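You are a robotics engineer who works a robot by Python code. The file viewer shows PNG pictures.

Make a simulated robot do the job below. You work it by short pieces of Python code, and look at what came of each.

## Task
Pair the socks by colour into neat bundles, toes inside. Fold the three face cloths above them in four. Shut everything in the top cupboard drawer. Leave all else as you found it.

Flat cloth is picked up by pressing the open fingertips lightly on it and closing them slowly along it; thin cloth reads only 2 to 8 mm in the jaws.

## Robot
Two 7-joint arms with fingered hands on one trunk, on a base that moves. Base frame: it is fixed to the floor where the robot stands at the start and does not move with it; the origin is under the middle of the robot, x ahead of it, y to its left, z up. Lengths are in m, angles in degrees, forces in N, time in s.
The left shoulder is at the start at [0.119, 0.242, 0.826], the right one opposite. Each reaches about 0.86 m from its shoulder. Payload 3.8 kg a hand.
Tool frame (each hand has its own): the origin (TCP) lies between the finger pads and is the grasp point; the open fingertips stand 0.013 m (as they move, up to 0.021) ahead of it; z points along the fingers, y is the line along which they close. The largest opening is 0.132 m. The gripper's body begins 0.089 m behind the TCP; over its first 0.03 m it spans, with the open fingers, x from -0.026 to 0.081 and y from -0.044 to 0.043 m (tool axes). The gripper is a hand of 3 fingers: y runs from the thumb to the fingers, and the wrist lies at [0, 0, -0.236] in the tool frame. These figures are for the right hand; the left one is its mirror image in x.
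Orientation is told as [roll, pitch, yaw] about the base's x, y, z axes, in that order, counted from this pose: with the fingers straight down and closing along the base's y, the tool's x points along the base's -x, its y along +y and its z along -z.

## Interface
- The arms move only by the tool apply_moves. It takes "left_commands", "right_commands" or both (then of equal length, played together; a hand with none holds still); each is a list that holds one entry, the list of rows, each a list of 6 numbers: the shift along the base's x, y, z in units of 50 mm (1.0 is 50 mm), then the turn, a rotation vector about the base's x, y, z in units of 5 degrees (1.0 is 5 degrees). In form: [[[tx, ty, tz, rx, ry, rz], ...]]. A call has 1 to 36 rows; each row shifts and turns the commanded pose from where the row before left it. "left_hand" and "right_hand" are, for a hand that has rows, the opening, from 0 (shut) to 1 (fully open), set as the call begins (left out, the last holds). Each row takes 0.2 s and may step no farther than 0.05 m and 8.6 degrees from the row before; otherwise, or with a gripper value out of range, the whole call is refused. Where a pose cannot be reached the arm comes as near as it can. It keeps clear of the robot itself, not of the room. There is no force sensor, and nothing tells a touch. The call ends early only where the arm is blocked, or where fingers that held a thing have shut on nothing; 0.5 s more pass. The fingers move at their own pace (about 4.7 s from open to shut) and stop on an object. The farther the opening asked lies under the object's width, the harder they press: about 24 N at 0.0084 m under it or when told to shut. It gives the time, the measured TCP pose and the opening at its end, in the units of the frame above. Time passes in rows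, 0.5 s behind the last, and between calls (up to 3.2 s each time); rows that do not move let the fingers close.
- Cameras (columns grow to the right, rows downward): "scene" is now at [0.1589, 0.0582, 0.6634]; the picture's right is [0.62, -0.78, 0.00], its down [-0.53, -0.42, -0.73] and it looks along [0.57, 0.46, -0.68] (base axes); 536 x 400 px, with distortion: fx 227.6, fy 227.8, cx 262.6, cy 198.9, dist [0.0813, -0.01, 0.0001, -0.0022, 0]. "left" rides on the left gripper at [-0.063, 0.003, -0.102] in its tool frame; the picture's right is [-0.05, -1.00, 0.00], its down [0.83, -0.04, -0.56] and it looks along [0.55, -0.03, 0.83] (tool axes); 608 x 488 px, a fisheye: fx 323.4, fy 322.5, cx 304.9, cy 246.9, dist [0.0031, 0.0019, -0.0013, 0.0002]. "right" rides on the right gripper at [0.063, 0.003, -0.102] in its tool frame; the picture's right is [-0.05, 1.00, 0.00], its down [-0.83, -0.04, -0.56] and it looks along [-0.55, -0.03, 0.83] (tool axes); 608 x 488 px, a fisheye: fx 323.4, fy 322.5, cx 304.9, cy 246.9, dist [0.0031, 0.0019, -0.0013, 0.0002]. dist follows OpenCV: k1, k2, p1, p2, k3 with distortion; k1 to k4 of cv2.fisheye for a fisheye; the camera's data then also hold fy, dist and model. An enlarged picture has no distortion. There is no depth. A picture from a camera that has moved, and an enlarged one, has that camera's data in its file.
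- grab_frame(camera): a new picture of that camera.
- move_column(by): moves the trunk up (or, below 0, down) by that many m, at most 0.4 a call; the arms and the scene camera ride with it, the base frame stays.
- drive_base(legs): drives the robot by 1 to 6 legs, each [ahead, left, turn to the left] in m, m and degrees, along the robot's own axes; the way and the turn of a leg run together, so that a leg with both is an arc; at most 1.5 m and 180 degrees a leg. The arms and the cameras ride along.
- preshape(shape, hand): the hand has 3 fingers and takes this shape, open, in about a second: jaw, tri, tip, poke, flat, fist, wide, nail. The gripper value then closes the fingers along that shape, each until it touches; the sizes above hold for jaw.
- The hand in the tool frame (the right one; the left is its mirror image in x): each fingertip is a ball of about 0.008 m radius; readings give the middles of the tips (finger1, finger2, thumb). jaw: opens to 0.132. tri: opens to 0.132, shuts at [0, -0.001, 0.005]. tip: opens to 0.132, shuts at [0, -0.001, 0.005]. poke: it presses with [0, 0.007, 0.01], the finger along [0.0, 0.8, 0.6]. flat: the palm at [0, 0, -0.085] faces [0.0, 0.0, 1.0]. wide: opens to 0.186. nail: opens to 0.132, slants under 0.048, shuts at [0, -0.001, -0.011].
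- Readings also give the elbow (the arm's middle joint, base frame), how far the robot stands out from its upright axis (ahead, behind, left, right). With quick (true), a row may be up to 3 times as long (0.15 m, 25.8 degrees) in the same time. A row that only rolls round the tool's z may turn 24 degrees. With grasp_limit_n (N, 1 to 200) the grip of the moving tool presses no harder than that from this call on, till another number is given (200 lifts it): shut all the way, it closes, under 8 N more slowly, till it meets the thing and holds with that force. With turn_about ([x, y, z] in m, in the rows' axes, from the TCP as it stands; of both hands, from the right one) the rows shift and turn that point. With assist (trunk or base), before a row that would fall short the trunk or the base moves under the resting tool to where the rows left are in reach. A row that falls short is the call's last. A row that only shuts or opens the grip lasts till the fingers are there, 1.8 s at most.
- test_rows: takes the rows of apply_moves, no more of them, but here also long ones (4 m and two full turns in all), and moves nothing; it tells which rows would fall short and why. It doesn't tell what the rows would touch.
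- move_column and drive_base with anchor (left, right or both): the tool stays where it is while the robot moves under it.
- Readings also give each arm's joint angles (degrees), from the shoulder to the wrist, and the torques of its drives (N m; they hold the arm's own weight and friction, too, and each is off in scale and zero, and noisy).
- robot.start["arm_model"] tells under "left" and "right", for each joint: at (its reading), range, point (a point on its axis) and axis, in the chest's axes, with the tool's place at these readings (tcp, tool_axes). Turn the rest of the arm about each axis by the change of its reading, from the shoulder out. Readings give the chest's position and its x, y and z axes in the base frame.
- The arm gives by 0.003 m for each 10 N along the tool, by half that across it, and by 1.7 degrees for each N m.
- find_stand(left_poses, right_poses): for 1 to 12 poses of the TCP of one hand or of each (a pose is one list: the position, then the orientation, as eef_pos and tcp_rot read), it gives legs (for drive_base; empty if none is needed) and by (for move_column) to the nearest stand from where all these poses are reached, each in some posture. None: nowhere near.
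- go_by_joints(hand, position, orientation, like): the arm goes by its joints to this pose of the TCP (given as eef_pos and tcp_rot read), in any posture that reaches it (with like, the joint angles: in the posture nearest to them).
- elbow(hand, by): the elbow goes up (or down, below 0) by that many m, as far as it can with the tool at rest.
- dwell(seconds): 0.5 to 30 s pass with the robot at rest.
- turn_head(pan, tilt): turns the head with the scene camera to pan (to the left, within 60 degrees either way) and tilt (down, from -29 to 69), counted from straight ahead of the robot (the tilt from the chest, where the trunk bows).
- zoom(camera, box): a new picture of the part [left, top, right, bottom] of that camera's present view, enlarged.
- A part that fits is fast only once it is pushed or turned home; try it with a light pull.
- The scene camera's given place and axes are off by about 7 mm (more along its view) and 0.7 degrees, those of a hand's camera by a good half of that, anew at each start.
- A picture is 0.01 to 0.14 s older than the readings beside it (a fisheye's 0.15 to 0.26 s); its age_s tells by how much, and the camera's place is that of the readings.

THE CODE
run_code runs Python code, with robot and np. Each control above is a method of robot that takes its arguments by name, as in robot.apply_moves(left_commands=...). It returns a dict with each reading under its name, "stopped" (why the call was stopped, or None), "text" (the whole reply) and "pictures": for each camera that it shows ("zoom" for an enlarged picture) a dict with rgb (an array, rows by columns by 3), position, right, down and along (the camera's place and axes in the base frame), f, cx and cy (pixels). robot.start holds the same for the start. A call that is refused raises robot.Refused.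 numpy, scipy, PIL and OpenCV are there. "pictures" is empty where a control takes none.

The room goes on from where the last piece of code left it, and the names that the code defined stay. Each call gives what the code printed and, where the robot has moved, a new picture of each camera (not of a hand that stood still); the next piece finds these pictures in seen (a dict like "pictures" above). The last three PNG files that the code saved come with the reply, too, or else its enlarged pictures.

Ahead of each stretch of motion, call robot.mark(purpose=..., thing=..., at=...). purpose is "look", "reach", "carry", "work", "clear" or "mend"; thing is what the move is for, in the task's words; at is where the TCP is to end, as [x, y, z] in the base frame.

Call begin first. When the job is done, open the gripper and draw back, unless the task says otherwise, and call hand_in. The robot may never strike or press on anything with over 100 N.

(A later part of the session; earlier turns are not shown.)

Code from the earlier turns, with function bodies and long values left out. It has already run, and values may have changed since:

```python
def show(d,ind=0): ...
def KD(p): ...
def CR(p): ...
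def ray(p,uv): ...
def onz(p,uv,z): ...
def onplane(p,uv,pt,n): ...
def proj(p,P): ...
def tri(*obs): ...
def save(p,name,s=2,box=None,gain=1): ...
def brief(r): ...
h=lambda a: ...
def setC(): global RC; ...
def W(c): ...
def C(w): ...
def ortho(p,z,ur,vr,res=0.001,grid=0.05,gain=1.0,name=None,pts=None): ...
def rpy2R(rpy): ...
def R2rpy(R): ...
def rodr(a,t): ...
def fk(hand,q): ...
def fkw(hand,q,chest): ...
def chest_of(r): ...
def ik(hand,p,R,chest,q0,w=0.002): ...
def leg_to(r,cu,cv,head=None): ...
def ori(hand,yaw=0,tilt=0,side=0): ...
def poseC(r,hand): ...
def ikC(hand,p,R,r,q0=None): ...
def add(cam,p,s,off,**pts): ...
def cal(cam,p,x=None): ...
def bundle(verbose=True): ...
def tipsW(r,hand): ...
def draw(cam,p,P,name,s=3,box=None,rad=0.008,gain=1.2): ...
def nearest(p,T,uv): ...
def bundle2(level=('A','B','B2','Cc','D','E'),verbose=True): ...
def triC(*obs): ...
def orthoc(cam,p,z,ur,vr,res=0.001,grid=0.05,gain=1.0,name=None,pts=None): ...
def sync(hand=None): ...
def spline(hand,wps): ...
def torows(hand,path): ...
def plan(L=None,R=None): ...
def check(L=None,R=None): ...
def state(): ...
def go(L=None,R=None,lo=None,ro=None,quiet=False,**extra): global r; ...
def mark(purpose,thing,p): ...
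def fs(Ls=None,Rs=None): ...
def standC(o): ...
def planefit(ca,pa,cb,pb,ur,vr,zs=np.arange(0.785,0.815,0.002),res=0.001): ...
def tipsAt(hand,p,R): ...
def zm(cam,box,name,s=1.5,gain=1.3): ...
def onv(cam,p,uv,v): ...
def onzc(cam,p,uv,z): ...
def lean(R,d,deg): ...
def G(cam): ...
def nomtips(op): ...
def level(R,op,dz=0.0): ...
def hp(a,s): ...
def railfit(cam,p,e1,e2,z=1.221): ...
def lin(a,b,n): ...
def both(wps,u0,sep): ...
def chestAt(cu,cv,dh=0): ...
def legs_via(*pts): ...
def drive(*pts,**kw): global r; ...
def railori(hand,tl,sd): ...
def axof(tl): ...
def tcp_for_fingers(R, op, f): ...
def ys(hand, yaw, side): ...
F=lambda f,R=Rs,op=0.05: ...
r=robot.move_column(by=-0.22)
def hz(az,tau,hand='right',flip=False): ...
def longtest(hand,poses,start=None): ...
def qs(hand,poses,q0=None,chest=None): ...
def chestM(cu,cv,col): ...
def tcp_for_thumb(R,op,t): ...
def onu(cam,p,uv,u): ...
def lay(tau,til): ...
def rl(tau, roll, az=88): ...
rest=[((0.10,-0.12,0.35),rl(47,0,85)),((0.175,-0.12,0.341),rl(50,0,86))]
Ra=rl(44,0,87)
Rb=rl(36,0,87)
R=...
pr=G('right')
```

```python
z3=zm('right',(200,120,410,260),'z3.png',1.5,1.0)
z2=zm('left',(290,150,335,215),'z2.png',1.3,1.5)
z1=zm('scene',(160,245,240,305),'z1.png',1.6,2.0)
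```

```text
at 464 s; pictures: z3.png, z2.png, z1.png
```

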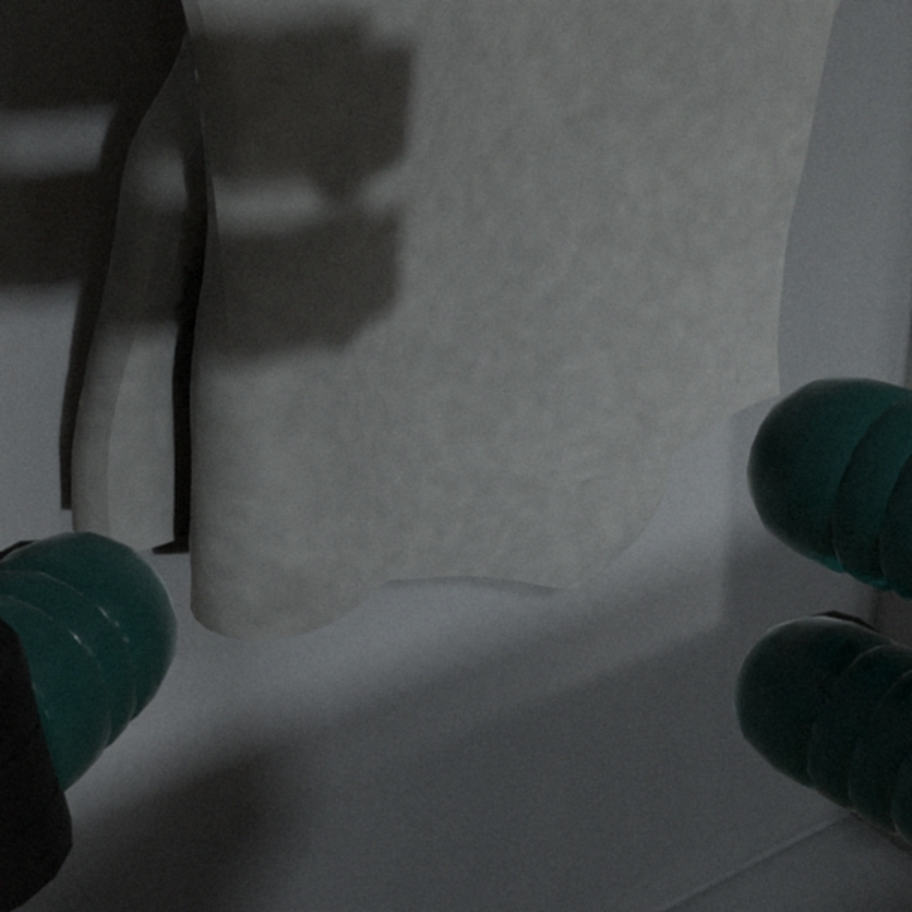

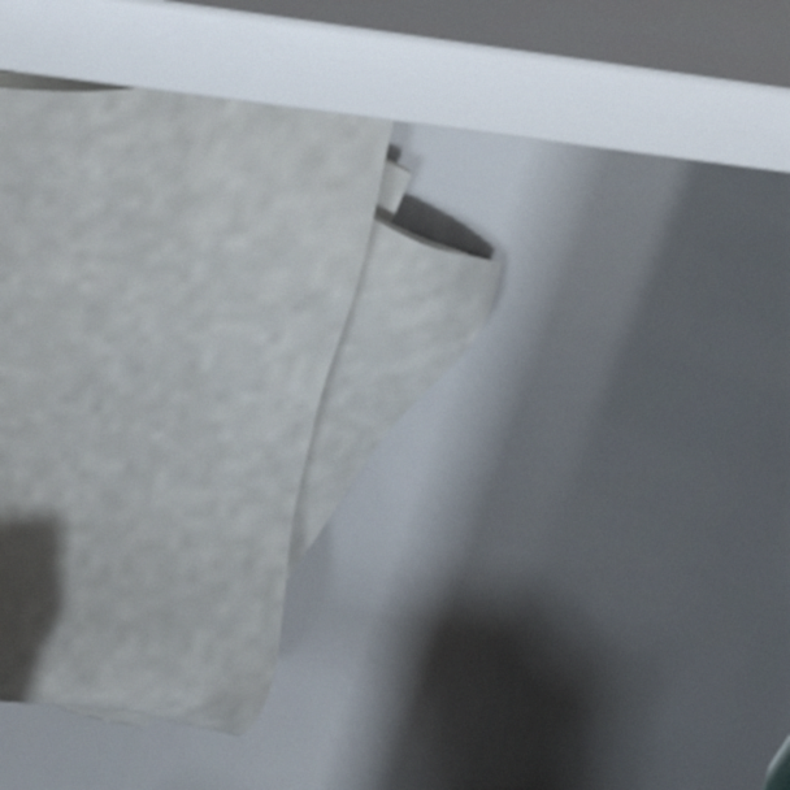

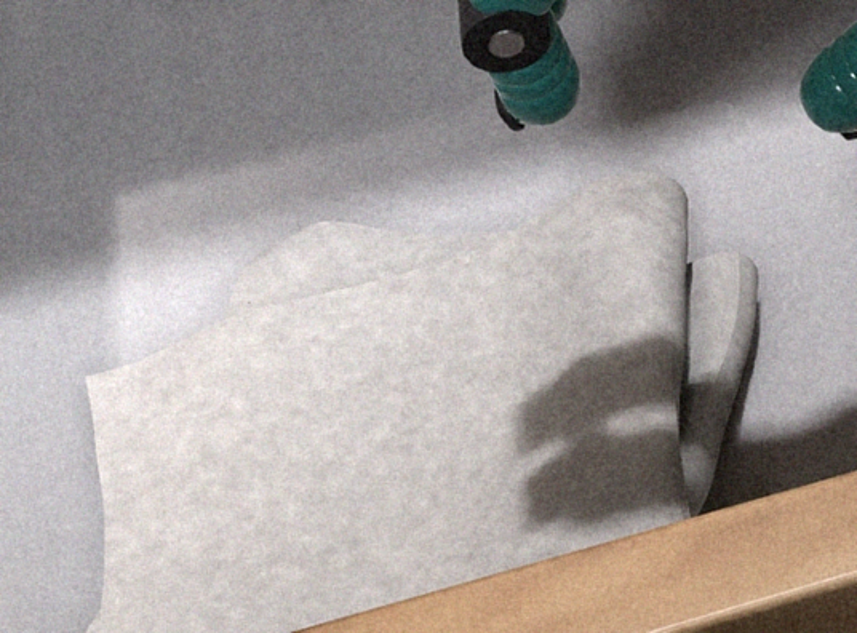

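```python
print('L2 corner',triC(('right',z3,hp((570,590),1.5)),('left',z2,hp((497,258),1.3)),('scene',z1,hp((325,222),1.6))))
print('L1 corner',triC(('right',z3,hp((780,400),1.5)),('scene',z1,hp((87,376),1.6))))
print('near loop',triC(('right',z3,hp((240,638),1.5)),('left',z2,hp((243,735),1.3)),('scene',z1,hp((665,177),1.6))))
print('shadow on L1',triC(('right',z3,hp((400,300),1.5)),('scene',z1,hp((522,405),1.6))),triC(('right',z3,hp((415,45),1.5)),('scene',z1,hp((528,520),1.6))))
print('L1 edge at L2',triC(('left',z2,hp((376,212),1.3)),('scene',z1,hp((230,305),1.6))))
print('small',onzc('left',z2,hp((410,172),1.3),0.313),'low near',triC(('right',z3,hp((75,525),1.5)),('scene',z1,hp((757,265),1.6))))
print('floor shadow corner',triC(('right',z3,hp((722,625),1.5)),('scene',z1,hp((117,195),1.6))))
```

```text
L2 corner (array([ 0.1432, -0.0227,  0.3066]), [0.0019, 0.0019, 0.0036])
L1 corner (array([ 0.0926, -0.0607,  0.3208]), [0.0007, 0.0007])
near loop (array([ 0.2313, -0.0632,  0.3435]), [0.0024, 0.0033, 0.002])
shadow on L1 (array([ 0.1891, -0.1098,  0.3334]), [0.001, 0.001]) (array([ 0.1883, -0.1489,  0.348 ]), [0.0017, 0.0017])
L1 edge at L2 (array([ 0.125 , -0.0563,  0.3257]), [0.0019, 0.0019])
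small [[ 0.1218 -0.0489  0.313 ]] low near (array([ 0.2483, -0.0847,  0.326 ]), [0.0025, 0.0025])
floor shadow corner (array([0.0957, 0.0043, 0.3071]), [0.0008, 0.0008])
at 464 s; pictures: none, as the robot has not moved
```

```python
def from_tips(T,F,t=12):
    T=np.array(T,float);F=np.array(F,float); d=np.linalg.norm(F-T); y=(F-T)/d
    z=np.array([0,np.sin(np.radians(t)),-np.cos(np.radians(t))]); z-=y*(y@z); z/=np.linalg.norm(z)
    return (F+T)/2-0.0046*z,np.c_[np.cross(y,z),y,z],d-0.0173
pA,RA,oA=from_tips((0.146,-0.040,0.3165),(0.205,-0.085,0.3415),20)
pB,RB,oB=from_tips((0.125,-0.042,0.3165),(0.226,-0.078,0.340),20)
print(pA,oA,RA.round(2),pB,oB)
L=[(9,(0.02,-0.16,0.60),ori('left',-62,14,14)),(18,(0.15,-0.095,0.47),RA),(25,pA+[0,0,0.03],RA)]
Rp=hz(0,64,flip=True)
R=[(9,(0.32,-0.14,0.60),ori('right',22,14,-28)),(18,(0.365,-0.115,0.74),ori('right',58,42,-20)),(25,(0.372,-0.072,0.808),hz(12,60,flip=True))]
qs('left',[(p,Rr) for _,p,Rr in L]+[(pA,RA),(pB,RB)]); qs('right',[(p,Rr) for _,p,Rr in R]+[((0.372,-0.003,0.812),Rp)])
check(L,R)
```

```text
[ 0.1735 -0.0628  0.3331] 0.06100070242341382 [[ 0.5   0.75  0.43]
 [ 0.82 -0.57  0.07]
 [ 0.3   0.32 -0.9 ]] [ 0.1741 -0.0612  0.3325] 0.09246907579095309
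[ 0.02 -0.16  0.6 ] wrist [-0.04 -0.22  0.82] q [66, 72, -48, 126, 59, -68, -84] err 0.000 0.0
[ 0.15  -0.095  0.47 ] wrist [ 0.05 -0.11  0.68] q [70, 40, -50, 83, 65, -60, -79] err 0.000 0.0
[ 0.174 -0.063  0.363] wrist [ 0.07 -0.08  0.58] q [74, 22, -50, 45, 70, -49, -102] err 0.000 0.0
[ 0.174 -0.063  0.333] wrist [ 0.07 -0.08  0.55] q [76, 15, -47, 29, 74, -46, -114] err 0.000 0.0
[ 0.174 -0.061  0.332] wrist [ 0.1  -0.12  0.55] q [68, 17, -46, 48, 42, -43, -72] err 0.000 0.0
[ 0.32 -0.14  0.6 ] wrist [ 0.43 -0.19  0.8 ] q [74, 71, -58, 120, 65, -49, -45] err 0.000 0.0
[ 0.365 -0.115  0.74 ] wrist [ 0.44 -0.27  0.9 ] q [78, 86, -53, 142, 38, -58, -57] err 0.000 0.0
[ 0.372 -0.072  0.808] wrist [ 0.41 -0.27  0.93] q [91, 84, -61, 143, 24, -70, -96] err 0.000 0.0
[ 0.372 -0.003  0.812] wrist [ 0.37 -0.22  0.92] q [95, 71, -62, 130, 18, -81, -93] err 0.000 0.0
left_commands 25 max step 0.024 m 5.1 deg
right_commands 25 max step 0.027 m 9.9 deg
every row is in reach
left fingertips at the last pose, as now bent (base frame): [[0.469, 0.064, 0.363], [0.485, 0.08, 0.37], [0.445, 0.111, 0.351]]
right fingertips at the last pose, as now bent (base frame): [[0.662, 0.023, 0.777], [0.638, 0.024, 0.777], [0.651, 0.056, 0.836]]
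at 464 s; pictures: scene
```

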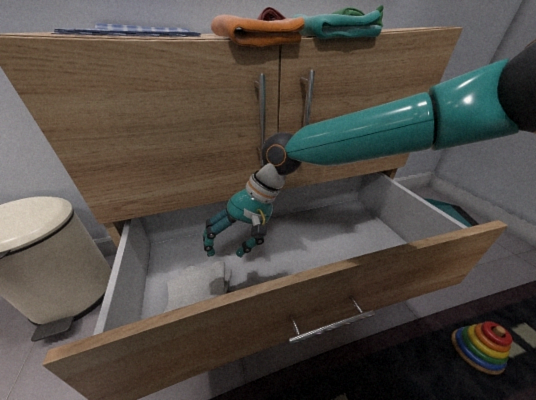

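```python
pA,RA,oA=from_tips((0.146,-0.040,0.3165),(0.205,-0.083,0.344),28)
pB,RB,oB=from_tips((0.125,-0.042,0.3165),(0.226,-0.076,0.342),24)
print(RA.round(2),oA,oB)
L=[(11,(0.03,-0.16,0.60),ori('left',-62,16,14)),(21,(0.16,-0.10,0.48),RA),(30,pA+[0,-0.004,0.03],RA)]
R=[(10,(0.32,-0.14,0.60),ori('right',22,14,-28)),(21,(0.365,-0.11,0.74),ori('right',62,42,-20)),(30,(0.372,-0.07,0.808),hz(14,60,flip=True))]
check(L,R)
mark('mend','grey face cloth',pA)
go(L,R,lo=oA,ro=0.05)
pl=G('left'); pr=G('right')
pC,Rm=poseC(r,'left'); T=tipsAt('left',pA,RA)
orthoc('left',pl,0.318,(0.04,0.30),(-0.20,0.04),0.0004,0.02,1.2,'ol.png',pts=T[:,:2])
z1=zm('scene',(130,220,270,320),'z1.png',1.6,1.8)
```

```text
[[ 0.39  0.76  0.52]
 [ 0.81 -0.55  0.19]
 [ 0.43  0.35 -0.83]] 0.06071442174367506 0.09227759807551908
left_commands 30 max step 0.022 m 5.2 deg
right_commands 30 max step 0.024 m 7.2 deg
every row is in reach
left fingertips at the last pose, as now bent (base frame): [[0.47, 0.061, 0.364], [0.483, 0.078, 0.374], [0.444, 0.108, 0.351]]
right fingertips at the last pose, as now bent (base frame): [[0.663, 0.025, 0.777], [0.639, 0.025, 0.777], [0.651, 0.058, 0.836]]
left C [ 0.1733 -0.0665  0.3638] off mm [ 0.2 -0.2 -0.3] deg [ 0.2  0.1 -0. ] open 0.0597 q [68, 26, -49, 54, 70, -39, -100]
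   tips [[0.1998, -0.0961, 0.3684], [0.2088, -0.0761, 0.3777], [0.1456, -0.0434, 0.3465]] tq [13.03, 3.53, 3.16, 4.72, 0.2, 0.31, 0.07]
right C [ 0.3728 -0.0689  0.8079] off mm [ 0.8  1.1 -0.1] deg [-0.1  0.1  0.2] open 0.0507 q [94, 87, -64, 143, 24, -65, -96]
   tips [[0.3873, -0.0775, 0.7767], [0.3638, -0.0836, 0.7765], [0.368, -0.0494, 0.835]] tq [6.1, 7.76, 4.61, -0.24, -0.95, -0.11, -0.64]
t 470.7 stopped None
at 471 s; pictures: scene, right, left, ol.png, z1.png
```

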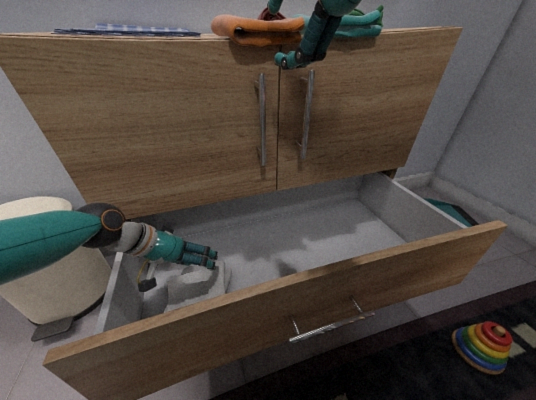

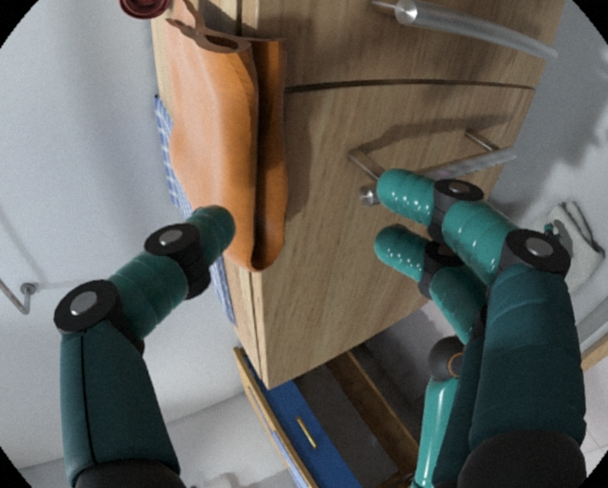

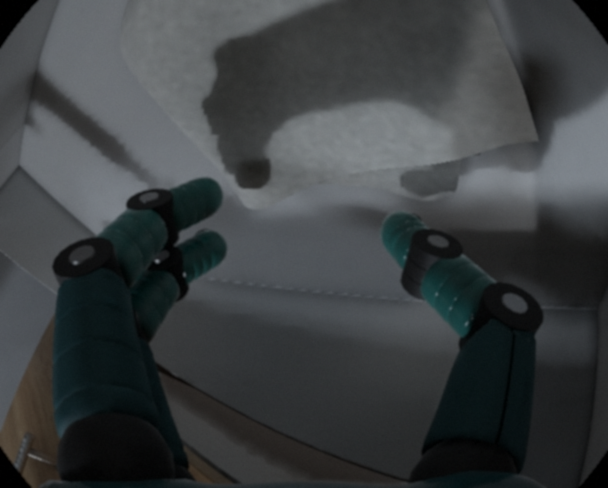

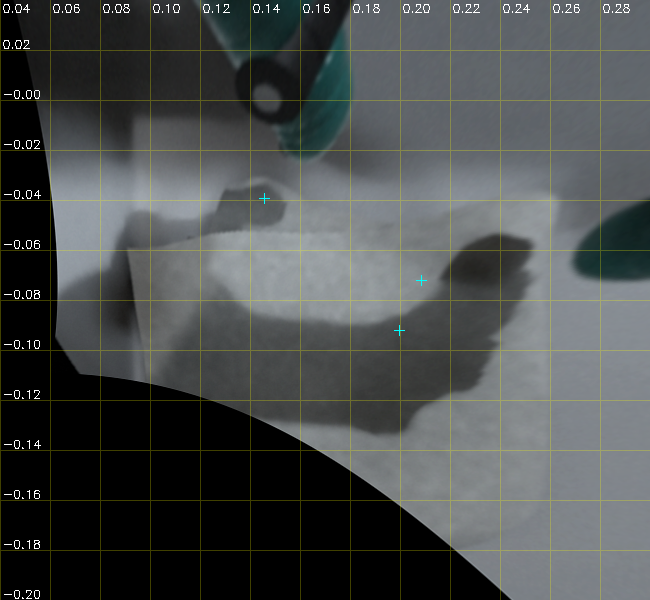

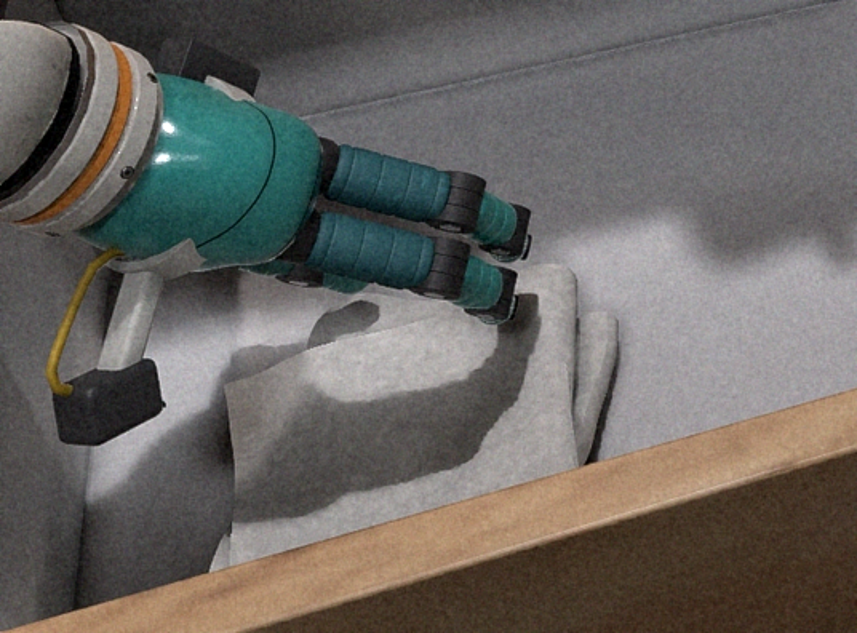

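```python
go([(6,pA,RA)],None)
z1=zm('scene',(150,230,250,310),'z1.png',1.6,1.8)
pl=G('left'); save(pl,'a.png',1.4,gain=2)
```

```text
left C [ 0.1735 -0.0617  0.335 ] off mm [0.4 0.6 0.9] deg [0.3 0.2 0.1] open 0.0589 q [69, 20, -47, 41, 76, -37, -112]
   tips [[0.2002, -0.0913, 0.3395], [0.2091, -0.0713, 0.3488], [0.147, -0.0399, 0.3184]] tq [11.23, 2.84, 1.63, 3.88, 0.11, 0.15, 0.11]
right C [ 0.3724 -0.0691  0.8082] off mm [0.4 0.9 0.2] deg [-0.1  0.2  0.1] open 0.0507 q [94, 87, -64, 143, 24, -65, -96]
   tips [[0.3868, -0.0778, 0.777], [0.3634, -0.0838, 0.7769], [0.3677, -0.0496, 0.8353]] tq [5.18, 7.92, 4.66, -0.12, -0.99, -0.08, -0.57]
t 472.4 stopped None
at 472 s; pictures: scene, left, z1.png, a.png
```

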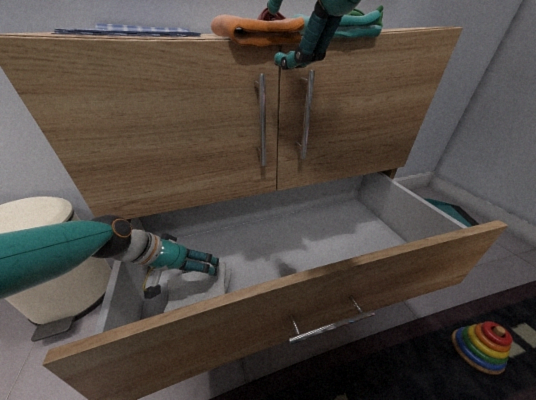

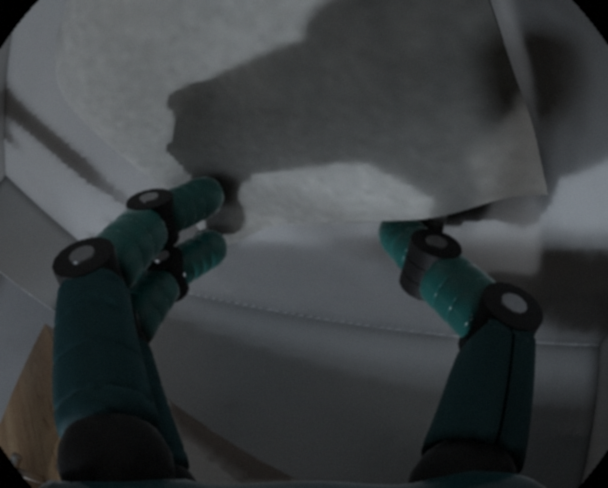

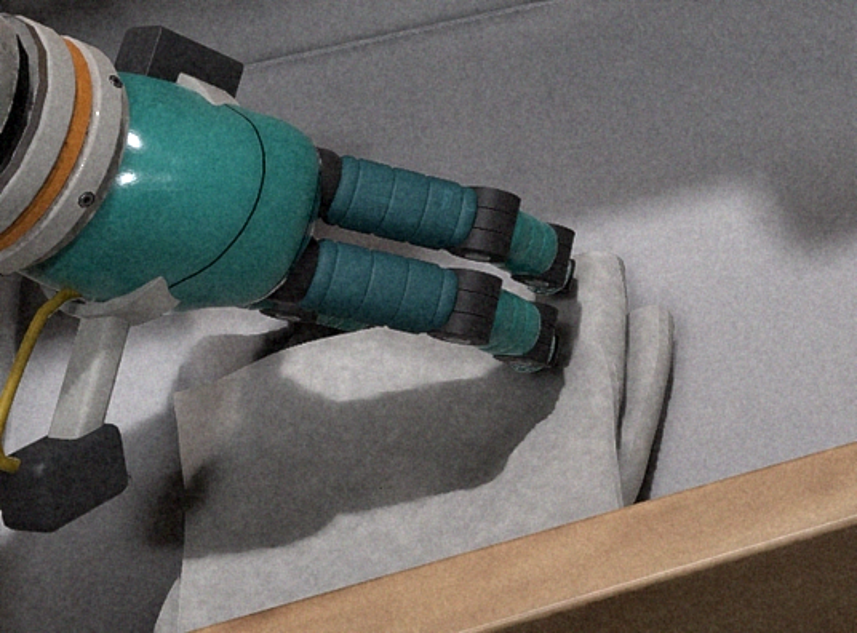

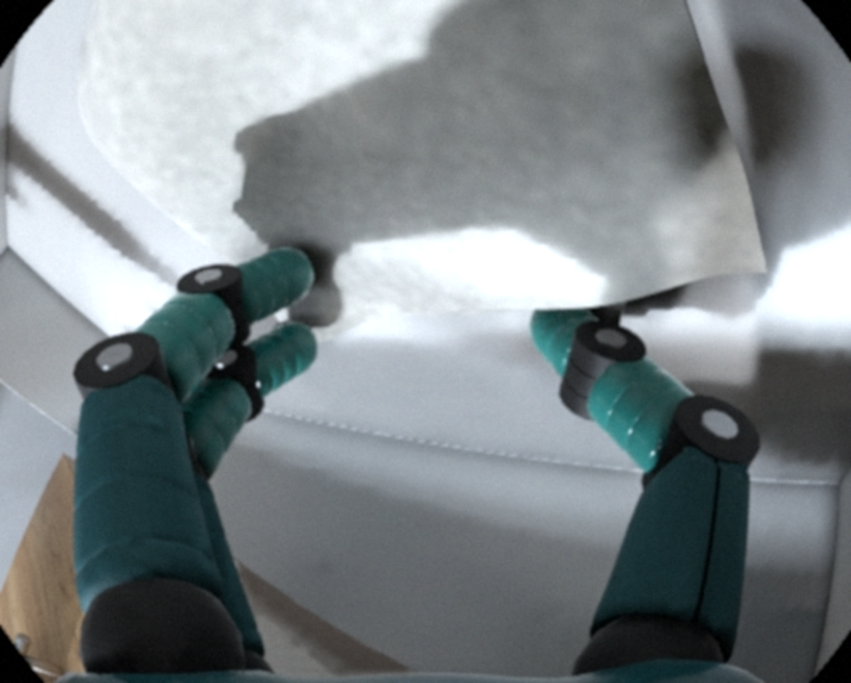

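```python
pB,RB,oB=from_tips((0.125,-0.042,0.3165),(0.226,-0.078,0.3385),22)
pM,RM,_=from_tips((0.141,-0.040,0.3165),(0.210,-0.083,0.339),26)
go([(2,pM,RM),(7,pB,RB)],None,lo=oB)
go([(6,pB+[0,-0.01,0.06],RB)],None,quiet=True)
pl=G('left')
orthoc('left',pl,0.32,(0.04,0.30),(-0.20,0.04),0.0004,0.02,1.4,'ol.png')
z1=zm('scene',(150,230,250,310),'z1.png',1.6,1.8)
```

```text
left C [ 0.1739 -0.0599  0.3323] off mm [-0.2  1.4  0.6] deg [ 0.3  0.4 -0. ] open 0.094 q [69, 20, -53, 50, 42, -40, -64]
   tips [[0.2214, -0.0866, 0.3341], [0.2287, -0.0658, 0.342], [0.1239, -0.0401, 0.3179]] tq [11.01, 1.2, 2.15, 4.14, 0.33, 0.18, 0.11]
right C [ 0.3725 -0.069   0.8082] off mm [0.5 1.  0.2] deg [-0.1  0.2  0.1] open 0.0507 q [94, 87, -64, 143, 24, -65, -96]
   tips [[0.3869, -0.0777, 0.777], [0.3635, -0.0837, 0.7769], [0.3678, -0.0496, 0.8353]] tq [5.49, 7.93, 4.32, 0.03, -0.98, 0.08, -0.57]
t 474.3 stopped None
at 476 s; pictures: scene, left, ol.png, z1.png
```

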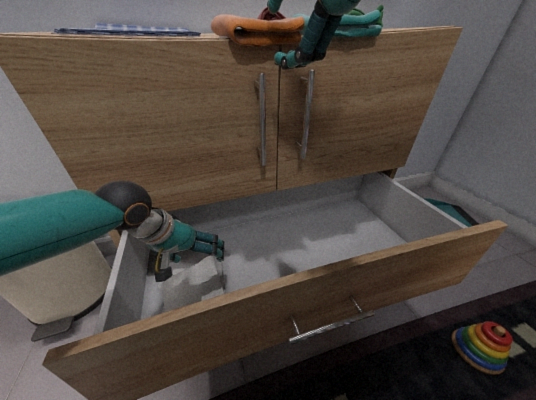

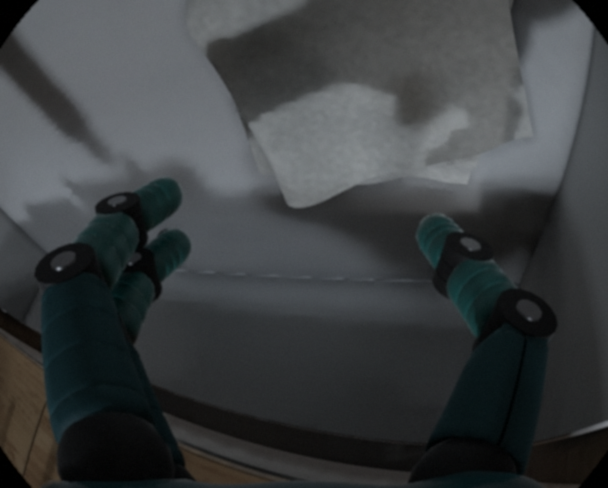

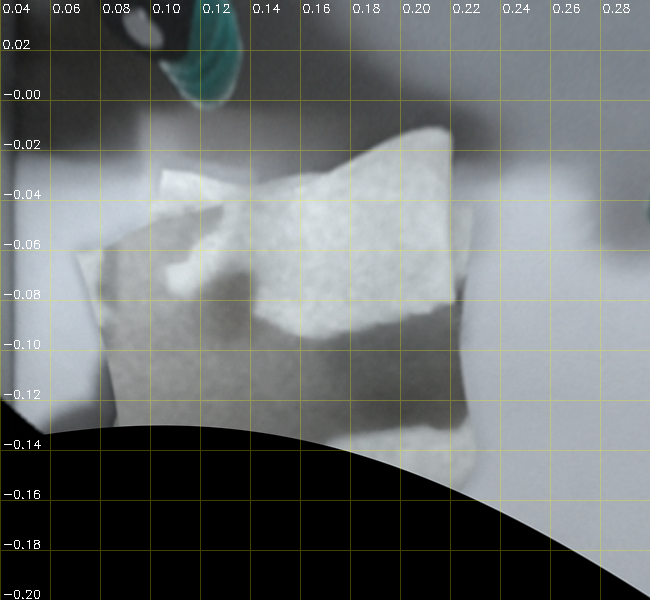

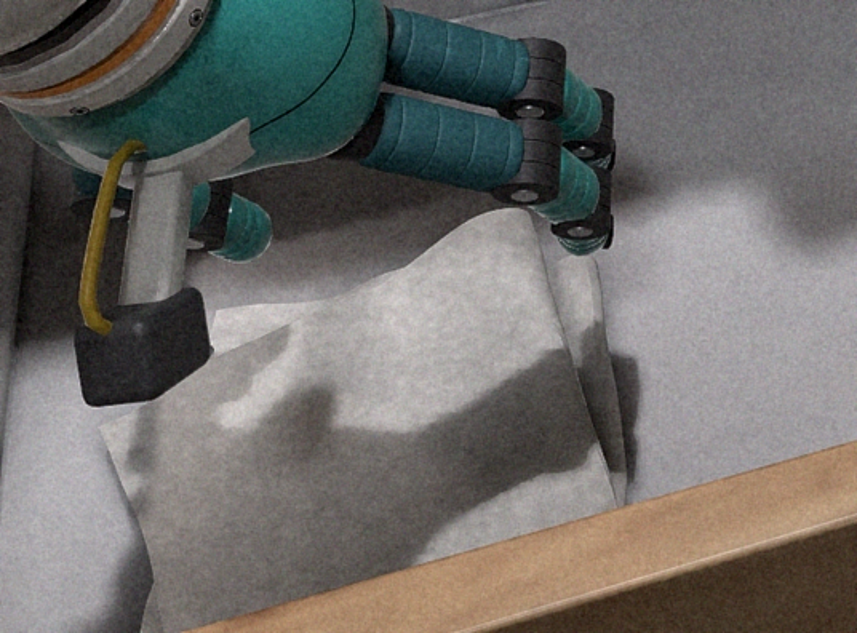

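```python
print([onzc('left',pl,p,0.311)[0].round(3) for p in [(468,184),(408,178),(475,155)]], onzc('left',pl,(533,137),0.317), onzc('left',pl,(300,208),0.343))
def from_front(T,F1,t):  # F1: the finger nearer the robot
    F=np.array(F1,float)
    for _ in range(5):
        p,R,o=from_tips(T,F,t); x=R[:,0]*np.sign(R[1,0]); F=np.array(F1)+0.012*x
    return p,R,o
pA,RA,oA=from_front((0.112,-0.031,0.316),(0.172,-0.058,0.330),28)
pB,RB,oB=from_front((0.110,-0.031,0.316),(0.207,-0.050,0.330),28)
print(pA,RA.round(2),oA,pB,RB.round(2),oB)
for p,Rr in ((pA,RA),(pB,RB)): print('cam',(p+Rr@[-0.075,0,-0.102]).round(3),'box',(p+Rr@[0.065,0,-0.14]).round(3),(p+Rr@[0.065,0,-0.09]).round(3))
L=[(6,pA+[0,-0.002,0.028],RA),(11,pA,RA)]
check(L,None); qs('left',[(pA,RA),(pB,RB)])
```

```text
[array([ 0.102, -0.019,  0.311]), array([ 0.14 , -0.025,  0.311]), array([ 0.1  , -0.042,  0.311])] [[ 0.0689 -0.059   0.317 ]] [[ 0.1993 -0.0341  0.343 ]]
[ 0.1408 -0.0411  0.3296] [[ 0.09  0.92  0.38]
 [ 0.88 -0.25  0.41]
 [ 0.47  0.3  -0.83]] 0.04888912297349324 [ 0.1574 -0.0373  0.3298] [[-0.02  0.98  0.21]
 [ 0.88 -0.08  0.46]
 [ 0.47  0.2  -0.86]] 0.08180600385445877
cam [ 0.096 -0.148  0.379] box [ 0.094 -0.041  0.477] [ 0.113 -0.02   0.435]
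cam [ 0.137 -0.151  0.382] box [ 0.126 -0.045  0.481] [ 0.137 -0.022  0.438]
left_commands 11 max step 0.013 m 2.7 deg
every row is in reach
left fingertips at the last pose, as now bent (base frame): [[0.477, 0.087, 0.336], [0.484, 0.107, 0.346], [0.389, 0.147, 0.31]]
[ 0.141 -0.041  0.33 ] wrist [ 0.05 -0.14  0.53] q [65, 24, -52, 51, 46, -27, -64] err 0.000 0.0
[ 0.157 -0.037  0.33 ] wrist [ 0.11 -0.15  0.53] q [65, 17, -47, 51, 19, -36, -41] err 0.000 0.0
at 476 s; pictures: scene
```

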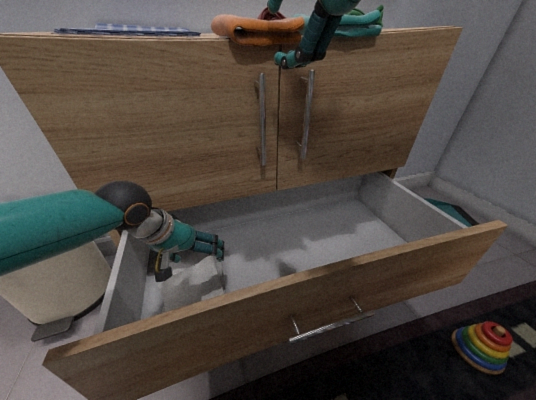

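```python
pA,RA,oA=from_front((0.113,-0.030,0.316),(0.182,-0.054,0.330),26)
pB,RB,oB=from_front((0.112,-0.030,0.316),(0.215,-0.047,0.330),26)
print(pA,RA.round(2),oA,oB)
d=np.array([0.041,0.45])-pA[[0,2]]; a=-RA[[0,2],2]; a/=np.linalg.norm(a); print('wall clearance to axis',abs(d[0]*a[1]-d[1]*a[0]))
go([(6,pA+[0.002,-0.002,0.026],RA),(11,pA,RA)],None,lo=oA)
pl=G('left'); save(pl,'a.png',1.2,gain=2)
go([(6,pB,RB)],None,lo=oB)
pl=G('left'); save(pl,'b.png',1.2,gain=2)
go([(7,pB+[0,-0.03,0.07],RB)],None,quiet=True)
pl=G('left')
orthoc('left',pl,0.32,(0.04,0.30),(-0.20,0.04),0.0004,0.02,1.6,'ol.png')
```

```text
[ 0.1464 -0.0385  0.3296] [[ 0.05  0.95  0.31]
 [ 0.9  -0.18  0.4 ]
 [ 0.44  0.26 -0.86]] 0.056109808608932055 0.08734224768228173
wall clearance to axis 0.05760633607542081
left C [ 0.1466 -0.038   0.3315] off mm [0.3 0.5 1.9] deg [ 0.3  0.  -0.2] open 0.0558 q [66, 22, -51, 51, 38, -32, -55]
   tips [[0.182, -0.0539, 0.3312], [0.182, -0.0312, 0.3418], [0.1143, -0.0295, 0.3185]] tq [10.05, 2.55, 1.94, 3.86, 0.08, 0.21, 0.1]
right C [ 0.3725 -0.0692  0.8083] off mm [0.5 0.8 0.3] deg [-0.1  0.2  0.1] open 0.0507 q [94, 87, -64, 143, 24, -65, -96]
   tips [[0.387, -0.0779, 0.7771], [0.3635, -0.0839, 0.777], [0.3679, -0.0498, 0.8354]] tq [5.13, 7.54, 4.07, 0.44, -0.96, 0.04, -0.53]
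t 478.3 stopped None
left C [ 0.1624 -0.0346  0.3304] off mm [-0.1  0.5  0.7] deg [ 0.1  0.6 -0.2] open 0.0792 q [67, 16, -48, 48, 21, -39, -39]
   tips [[0.2079, -0.0462, 0.3285], [0.2051, -0.0244, 0.3392], [0.1194, -0.0297, 0.3182]] tq [10.91, 0.23, 2.01, 4.11, 0.29, 0.35, 0.02]
right C [ 0.3724 -0.0691  0.8081] off mm [0.4 0.9 0.1] deg [-0.1  0.2  0.1] open 0.0507 q [94, 87, -64, 143, 24, -65, -96]
   tips [[0.3868, -0.0778, 0.7769], [0.3634, -0.0838, 0.7768], [0.3677, -0.0496, 0.8352]] tq [5.02, 8.1, 4.0, 0.43, -0.92, -0.04, -0.59]
t 480.0 stopped None
at 482 s; pictures: scene, left, a.png, b.png, ol.png
```

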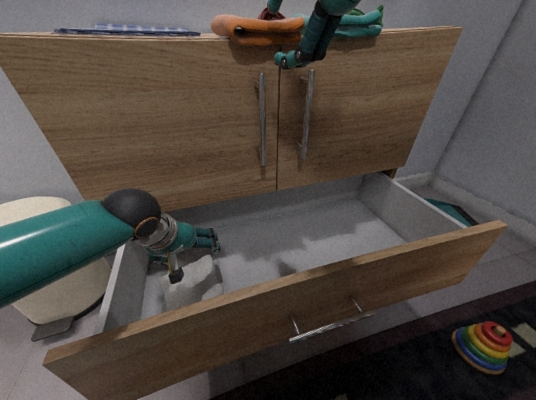

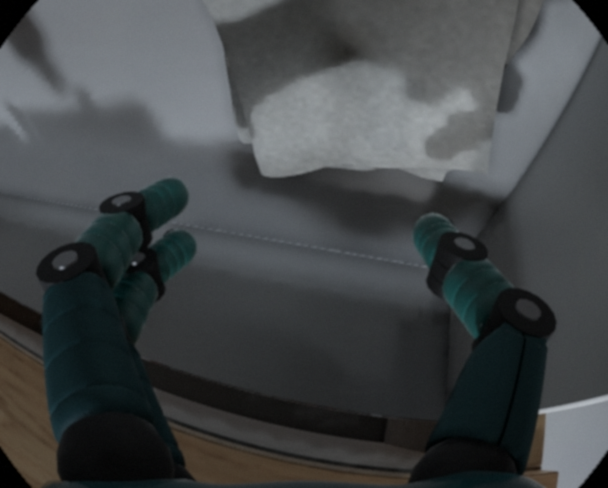

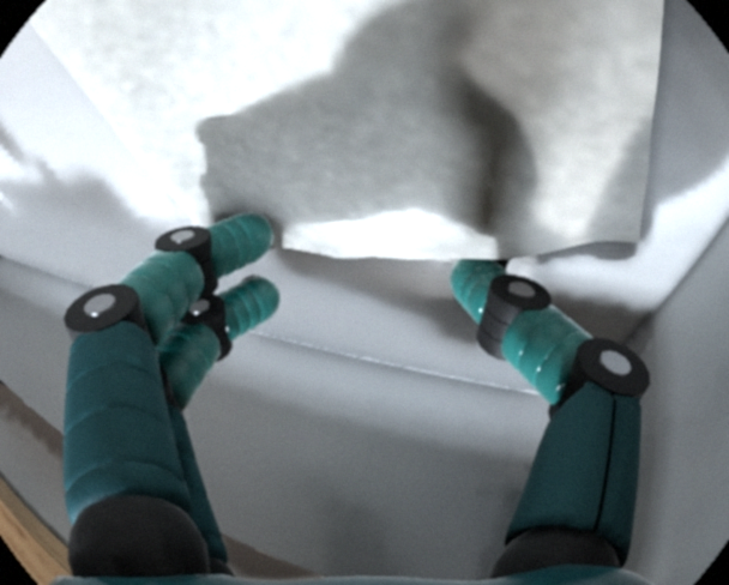

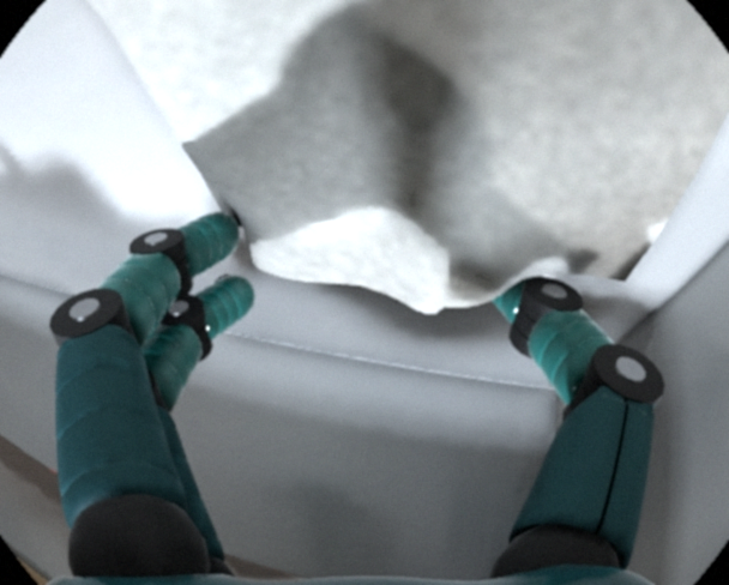

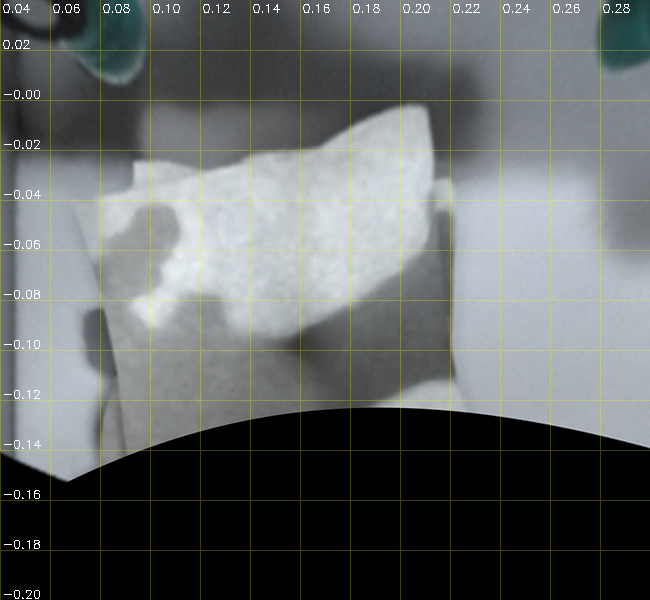

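```python
pr=G('right'); ps=G('scene')
z1=zm('scene',(200,0,330,80),'z1.png',1.6,1.5)
z3=zm('right',(140,0,340,290),'z3.png',1.3,1.2)
for v in (-0.025,-0.035): print(v,'low',onv('right',pr,(286,150),v).round(3),'up',onv('right',pr,(255,150),v).round(3),'lowR',onv('right',pr,(286,40),v).round(3),'upR',onv('right',pr,(250,45),v).round(3),'L',onv('right',pr,(255,270),v).round(3))
print(onv('right',pr,(259,10),-0.003))
```

```text
-0.025 low [[ 0.377 -0.025  0.792]] up [[ 0.381 -0.025  0.807]] lowR [[ 0.428 -0.025  0.794]] upR [[ 0.427 -0.025  0.809]] L [[ 0.303 -0.025  0.81 ]]
-0.035 low [[ 0.384 -0.035  0.797]] up [[ 0.387 -0.035  0.811]] lowR [[ 0.429 -0.035  0.799]] upR [[ 0.429 -0.035  0.813]] L [[ 0.316 -0.035  0.814]]
[[ 0.4379 -0.003   0.796 ]]
at 482 s; pictures: z1.png, z3.png
```

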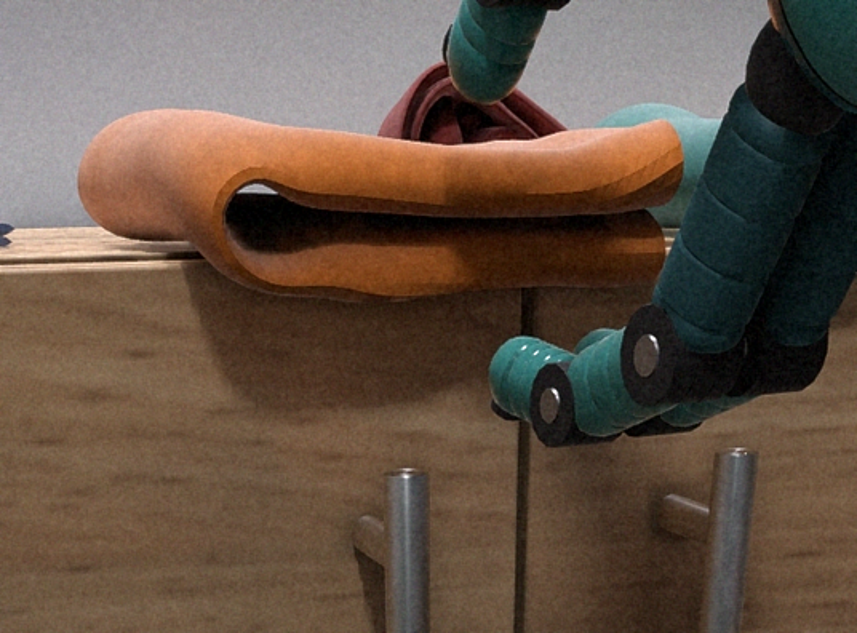

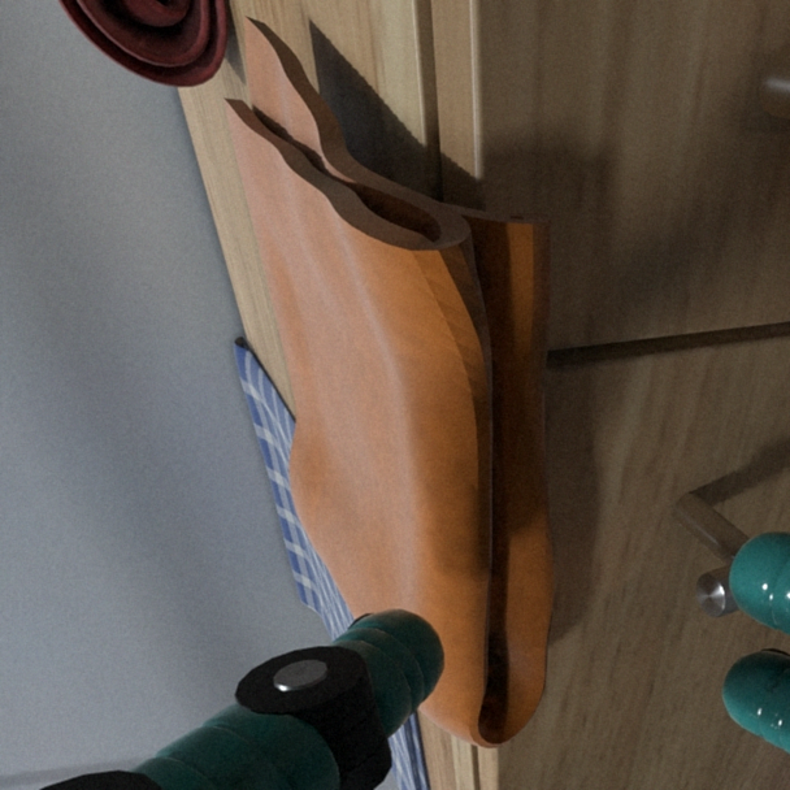

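```python
Rp=hz(0,66,flip=True)
pa=tcp_for_fingers(Rp,0.05,(0.381,-0.0145,0.779)); pb=tcp_for_fingers(Rp,0.007,(0.381,-0.0145,0.799))
print(pa,pb)
L=[(7,(0.14,-0.125,0.53),ori('left',-40,22,14)),(16,(0.05,-0.17,0.62),ori('left',-82,15,14))]
R=[(6,pa+[-0.002,-0.035,0],hz(5,64,flip=True)),(12,pa,Rp)]
route=[(pa,Rp),(pb,Rp),((0.385,-0.025,0.88),hz(-5,62,flip=True)),((0.40,-0.05,0.93),hz(-30,56,flip=True)),((0.45,-0.10,0.92),hz(-60,50,flip=True)),((0.52,-0.13,0.83),hz(-82,48,flip=True)),((0.56,-0.125,0.62),hz(-87,52,flip=True)),((0.56,-0.12,0.46),hz(-87,58,flip=True)),((0.47,-0.12,0.345),hz(-87,48,flip=True)),((0.41,-0.12,0.35),hz(-87,36,flip=True))]
qs('right',route); longtest('right',route)
check(L,R)
```

```text
[ 0.381  -0.0055  0.8115] [ 0.381  -0.0143  0.8118]
[ 0.381 -0.006  0.811] wrist [ 0.38 -0.22  0.91] q [95, 74, -65, 132, 15, -80, -90] err 0.000 0.0
[ 0.381 -0.014  0.812] wrist [ 0.38 -0.23  0.91] q [95, 74, -65, 134, 15, -81, -90] err 0.000 0.0
[ 0.385 -0.025  0.88 ] wrist [ 0.37 -0.23  0.99] q [105, 74, -59, 134, 33, -92, -93] err 0.000 0.0
[ 0.4  -0.05  0.93] wrist [ 0.3  -0.22  1.06] q [130, 66, -73, 125, 54, -114, -74] err 0.000 0.0
[ 0.45 -0.1   0.92] wrist [ 0.29 -0.19  1.07] q [152, 64, -100, 118, 81, -114, -45] err 0.000 0.0
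[ 0.52 -0.13  0.83] wrist [ 0.35 -0.15  0.99] q [142, 69, -106, 117, 83, -113, -27] err 0.000 0.0
[ 0.56  -0.125  0.62 ] wrist [ 0.37 -0.13  0.77] q [118, 57, -115, 102, 67, -99, -15] err 0.000 0.0
[ 0.56 -0.12  0.46] wrist [ 0.36 -0.13  0.59] q [99, 36, -119, 69, 61, -90, -16] err 0.000 0.0
[ 0.47  -0.12   0.345] wrist [ 0.29 -0.13  0.5 ] q [86, 13, -114, 28, 64, -76, -30] err 0.000 0.0
[ 0.41 -0.12  0.35] wrist [ 0.27 -0.13  0.54] q [91, 19, -110, 45, 66, -73, -25] err 0.000 0.0
every row is in reach
right fingertips at the last pose, as now bent (base frame): [[0.65, -0.028, 0.327], [0.655, -0.004, 0.327], [0.705, -0.026, 0.367]]
left_commands 16 max step 0.028 m 7.3 deg
right_commands 16 max step 0.008 m 2.2 deg
every row is in reach
left fingertips at the last pose, as now bent (base frame): [[0.3, -0.031, 0.6], [0.323, -0.033, 0.607], [0.319, 0.069, 0.628]]
right fingertips at the last pose, as now bent (base frame): [[0.685, 0.086, 0.779], [0.661, 0.092, 0.779], [0.679, 0.115, 0.841]]
at 482 s; pictures: scene
```

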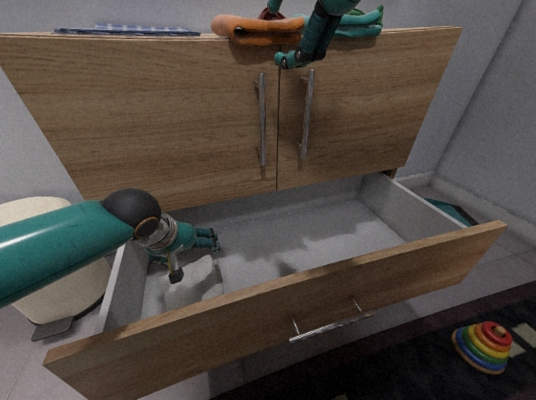

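```python
mark('reach','orange face cloth',pb)
go(L,R,quiet=True)
go(None,[(7,pb,Rp),(10,None,None)],ro=0,grasp_limit_n=10)
pr=G('right'); save(pr,'a.png',1.2)
mark('carry','orange face cloth',(0.47,-0.12,0.345))
go(None,[(6,(0.383,-0.022,0.865),hz(-3,63,flip=True))],quiet=True)
print(r['right_opening'])
```

```text
left C [ 0.0507 -0.1699  0.6194] off mm [ 0.7  0.1 -0.6] deg [-0.1 -0.  -0.2] open 0.0846 q [74, 70, -53, 130, 57, -71, -96]
   tips [[0.0494, -0.22, 0.5998], [0.0724, -0.2164, 0.6076], [0.0436, -0.1181, 0.6264]] tq [9.68, 7.67, 5.15, 2.79, -0.16, 0.26, 0.01]
right C [ 0.3811 -0.0126  0.8119] off mm [0.1 1.6 0.1] deg [-0.1 -0.3  0.3] open 0.0121 q [94, 74, -64, 133, 15, -81, -91]
   tips [[0.3927, -0.0162, 0.7924], [0.3696, -0.0164, 0.7926], [0.3812, -0.005, 0.8185]] tq [5.3, 7.03, 4.0, 0.28, -0.38, -0.02, -0.56]
t 489.7 stopped None
0.0121
at 491 s; pictures: scene, right, left, a.png
```

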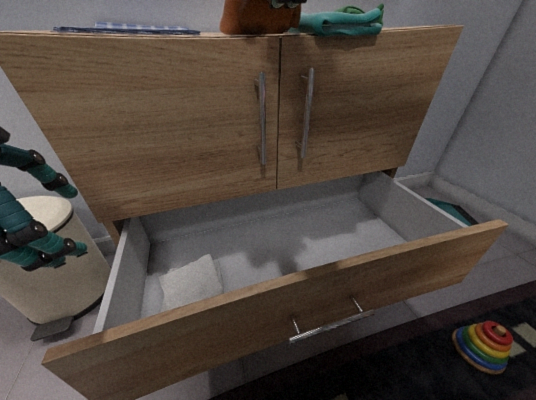

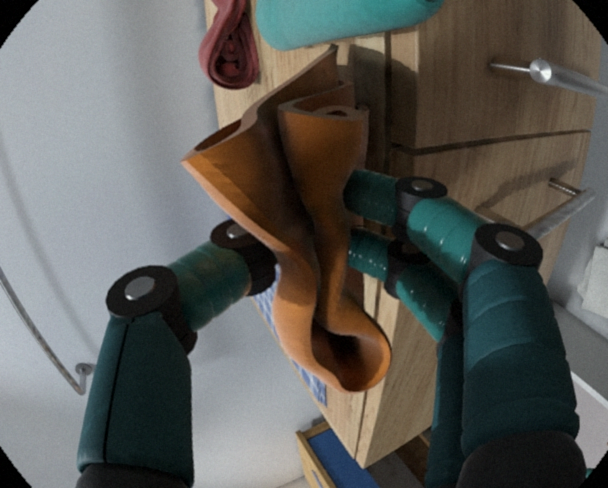

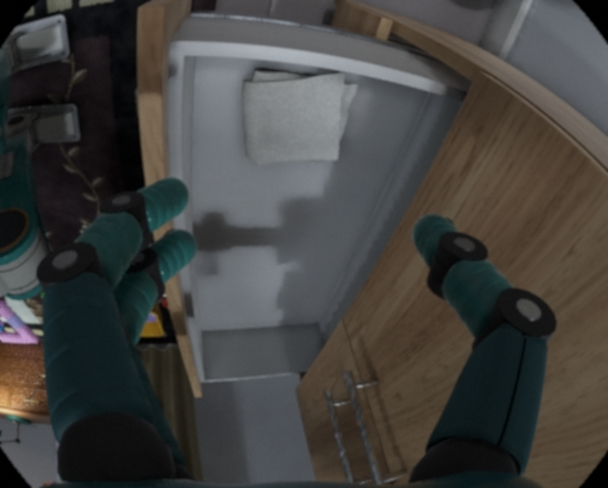

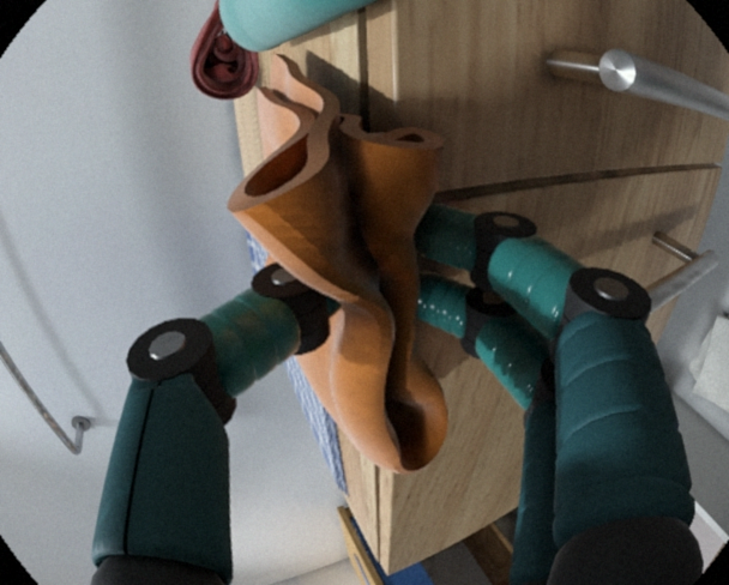

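```python
R=[(6,(0.388,-0.04,0.935),hz(-14,60,flip=True)),(12,(0.425,-0.09,0.945),hz(-48,52,flip=True)),(19,(0.50,-0.135,0.87),hz(-80,48,flip=True)),(26,(0.55,-0.128,0.66),hz(-87,52,flip=True)),(33,(0.56,-0.12,0.48),hz(-88,60,flip=True))]
check(None,R)
```

```text
right_commands 33 max step 0.035 m 6.8 deg
every row is in reach
right fingertips at the last pose, as now bent (base frame): [[0.813, -0.067, 0.462], [0.818, -0.044, 0.461], [0.828, -0.058, 0.485]]
at 491 s; pictures: scene
```

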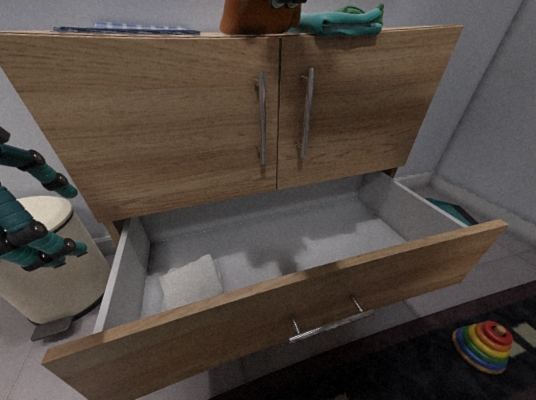

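```python
R=[(6,(0.388,-0.04,0.935),hz(-14,60,flip=True)),(12,(0.425,-0.09,0.945),hz(-48,52,flip=True)),(19,(0.50,-0.14,0.87),hz(-80,48,flip=True)),(26,(0.56,-0.142,0.66),hz(-86,52,flip=True)),(33,(0.575,-0.135,0.48),hz(-87,60,flip=True))]
go(None,R)
ps=G('scene'); pl=G('left')
z1=zm('scene',(270,160,450,295),'z1.png',1.6,1.6)
z2=zm('left',(170,260,360,430),'z2.png',1.3,1.8)
```

```text
left C [ 0.0501 -0.1701  0.6194] off mm [ 0.1 -0.1 -0.6] deg [-0.1 -0.  -0.2] open 0.0846 q [74, 70, -53, 130, 58, -71, -96]
   tips [[0.0489, -0.2203, 0.5998], [0.0719, -0.2167, 0.6076], [0.043, -0.1184, 0.6264]] tq [9.49, 7.86, 5.21, 2.67, -0.17, 0.27, 0.0]
right C [ 0.5752 -0.1333  0.4796] off mm [ 0.2  1.7 -0.4] deg [-0.2  0.2  0.1] open 0.0121 q [103, 39, -124, 76, 64, -90, -12]
   tips [[0.5695, -0.1462, 0.4612], [0.5696, -0.1217, 0.4618], [0.5821, -0.1333, 0.4835]] tq [8.63, 6.62, 2.32, -0.27, -0.26, -0.74, -0.55]
t 498.3 stopped None
at 499 s; pictures: scene, right, z1.png, z2.png
```

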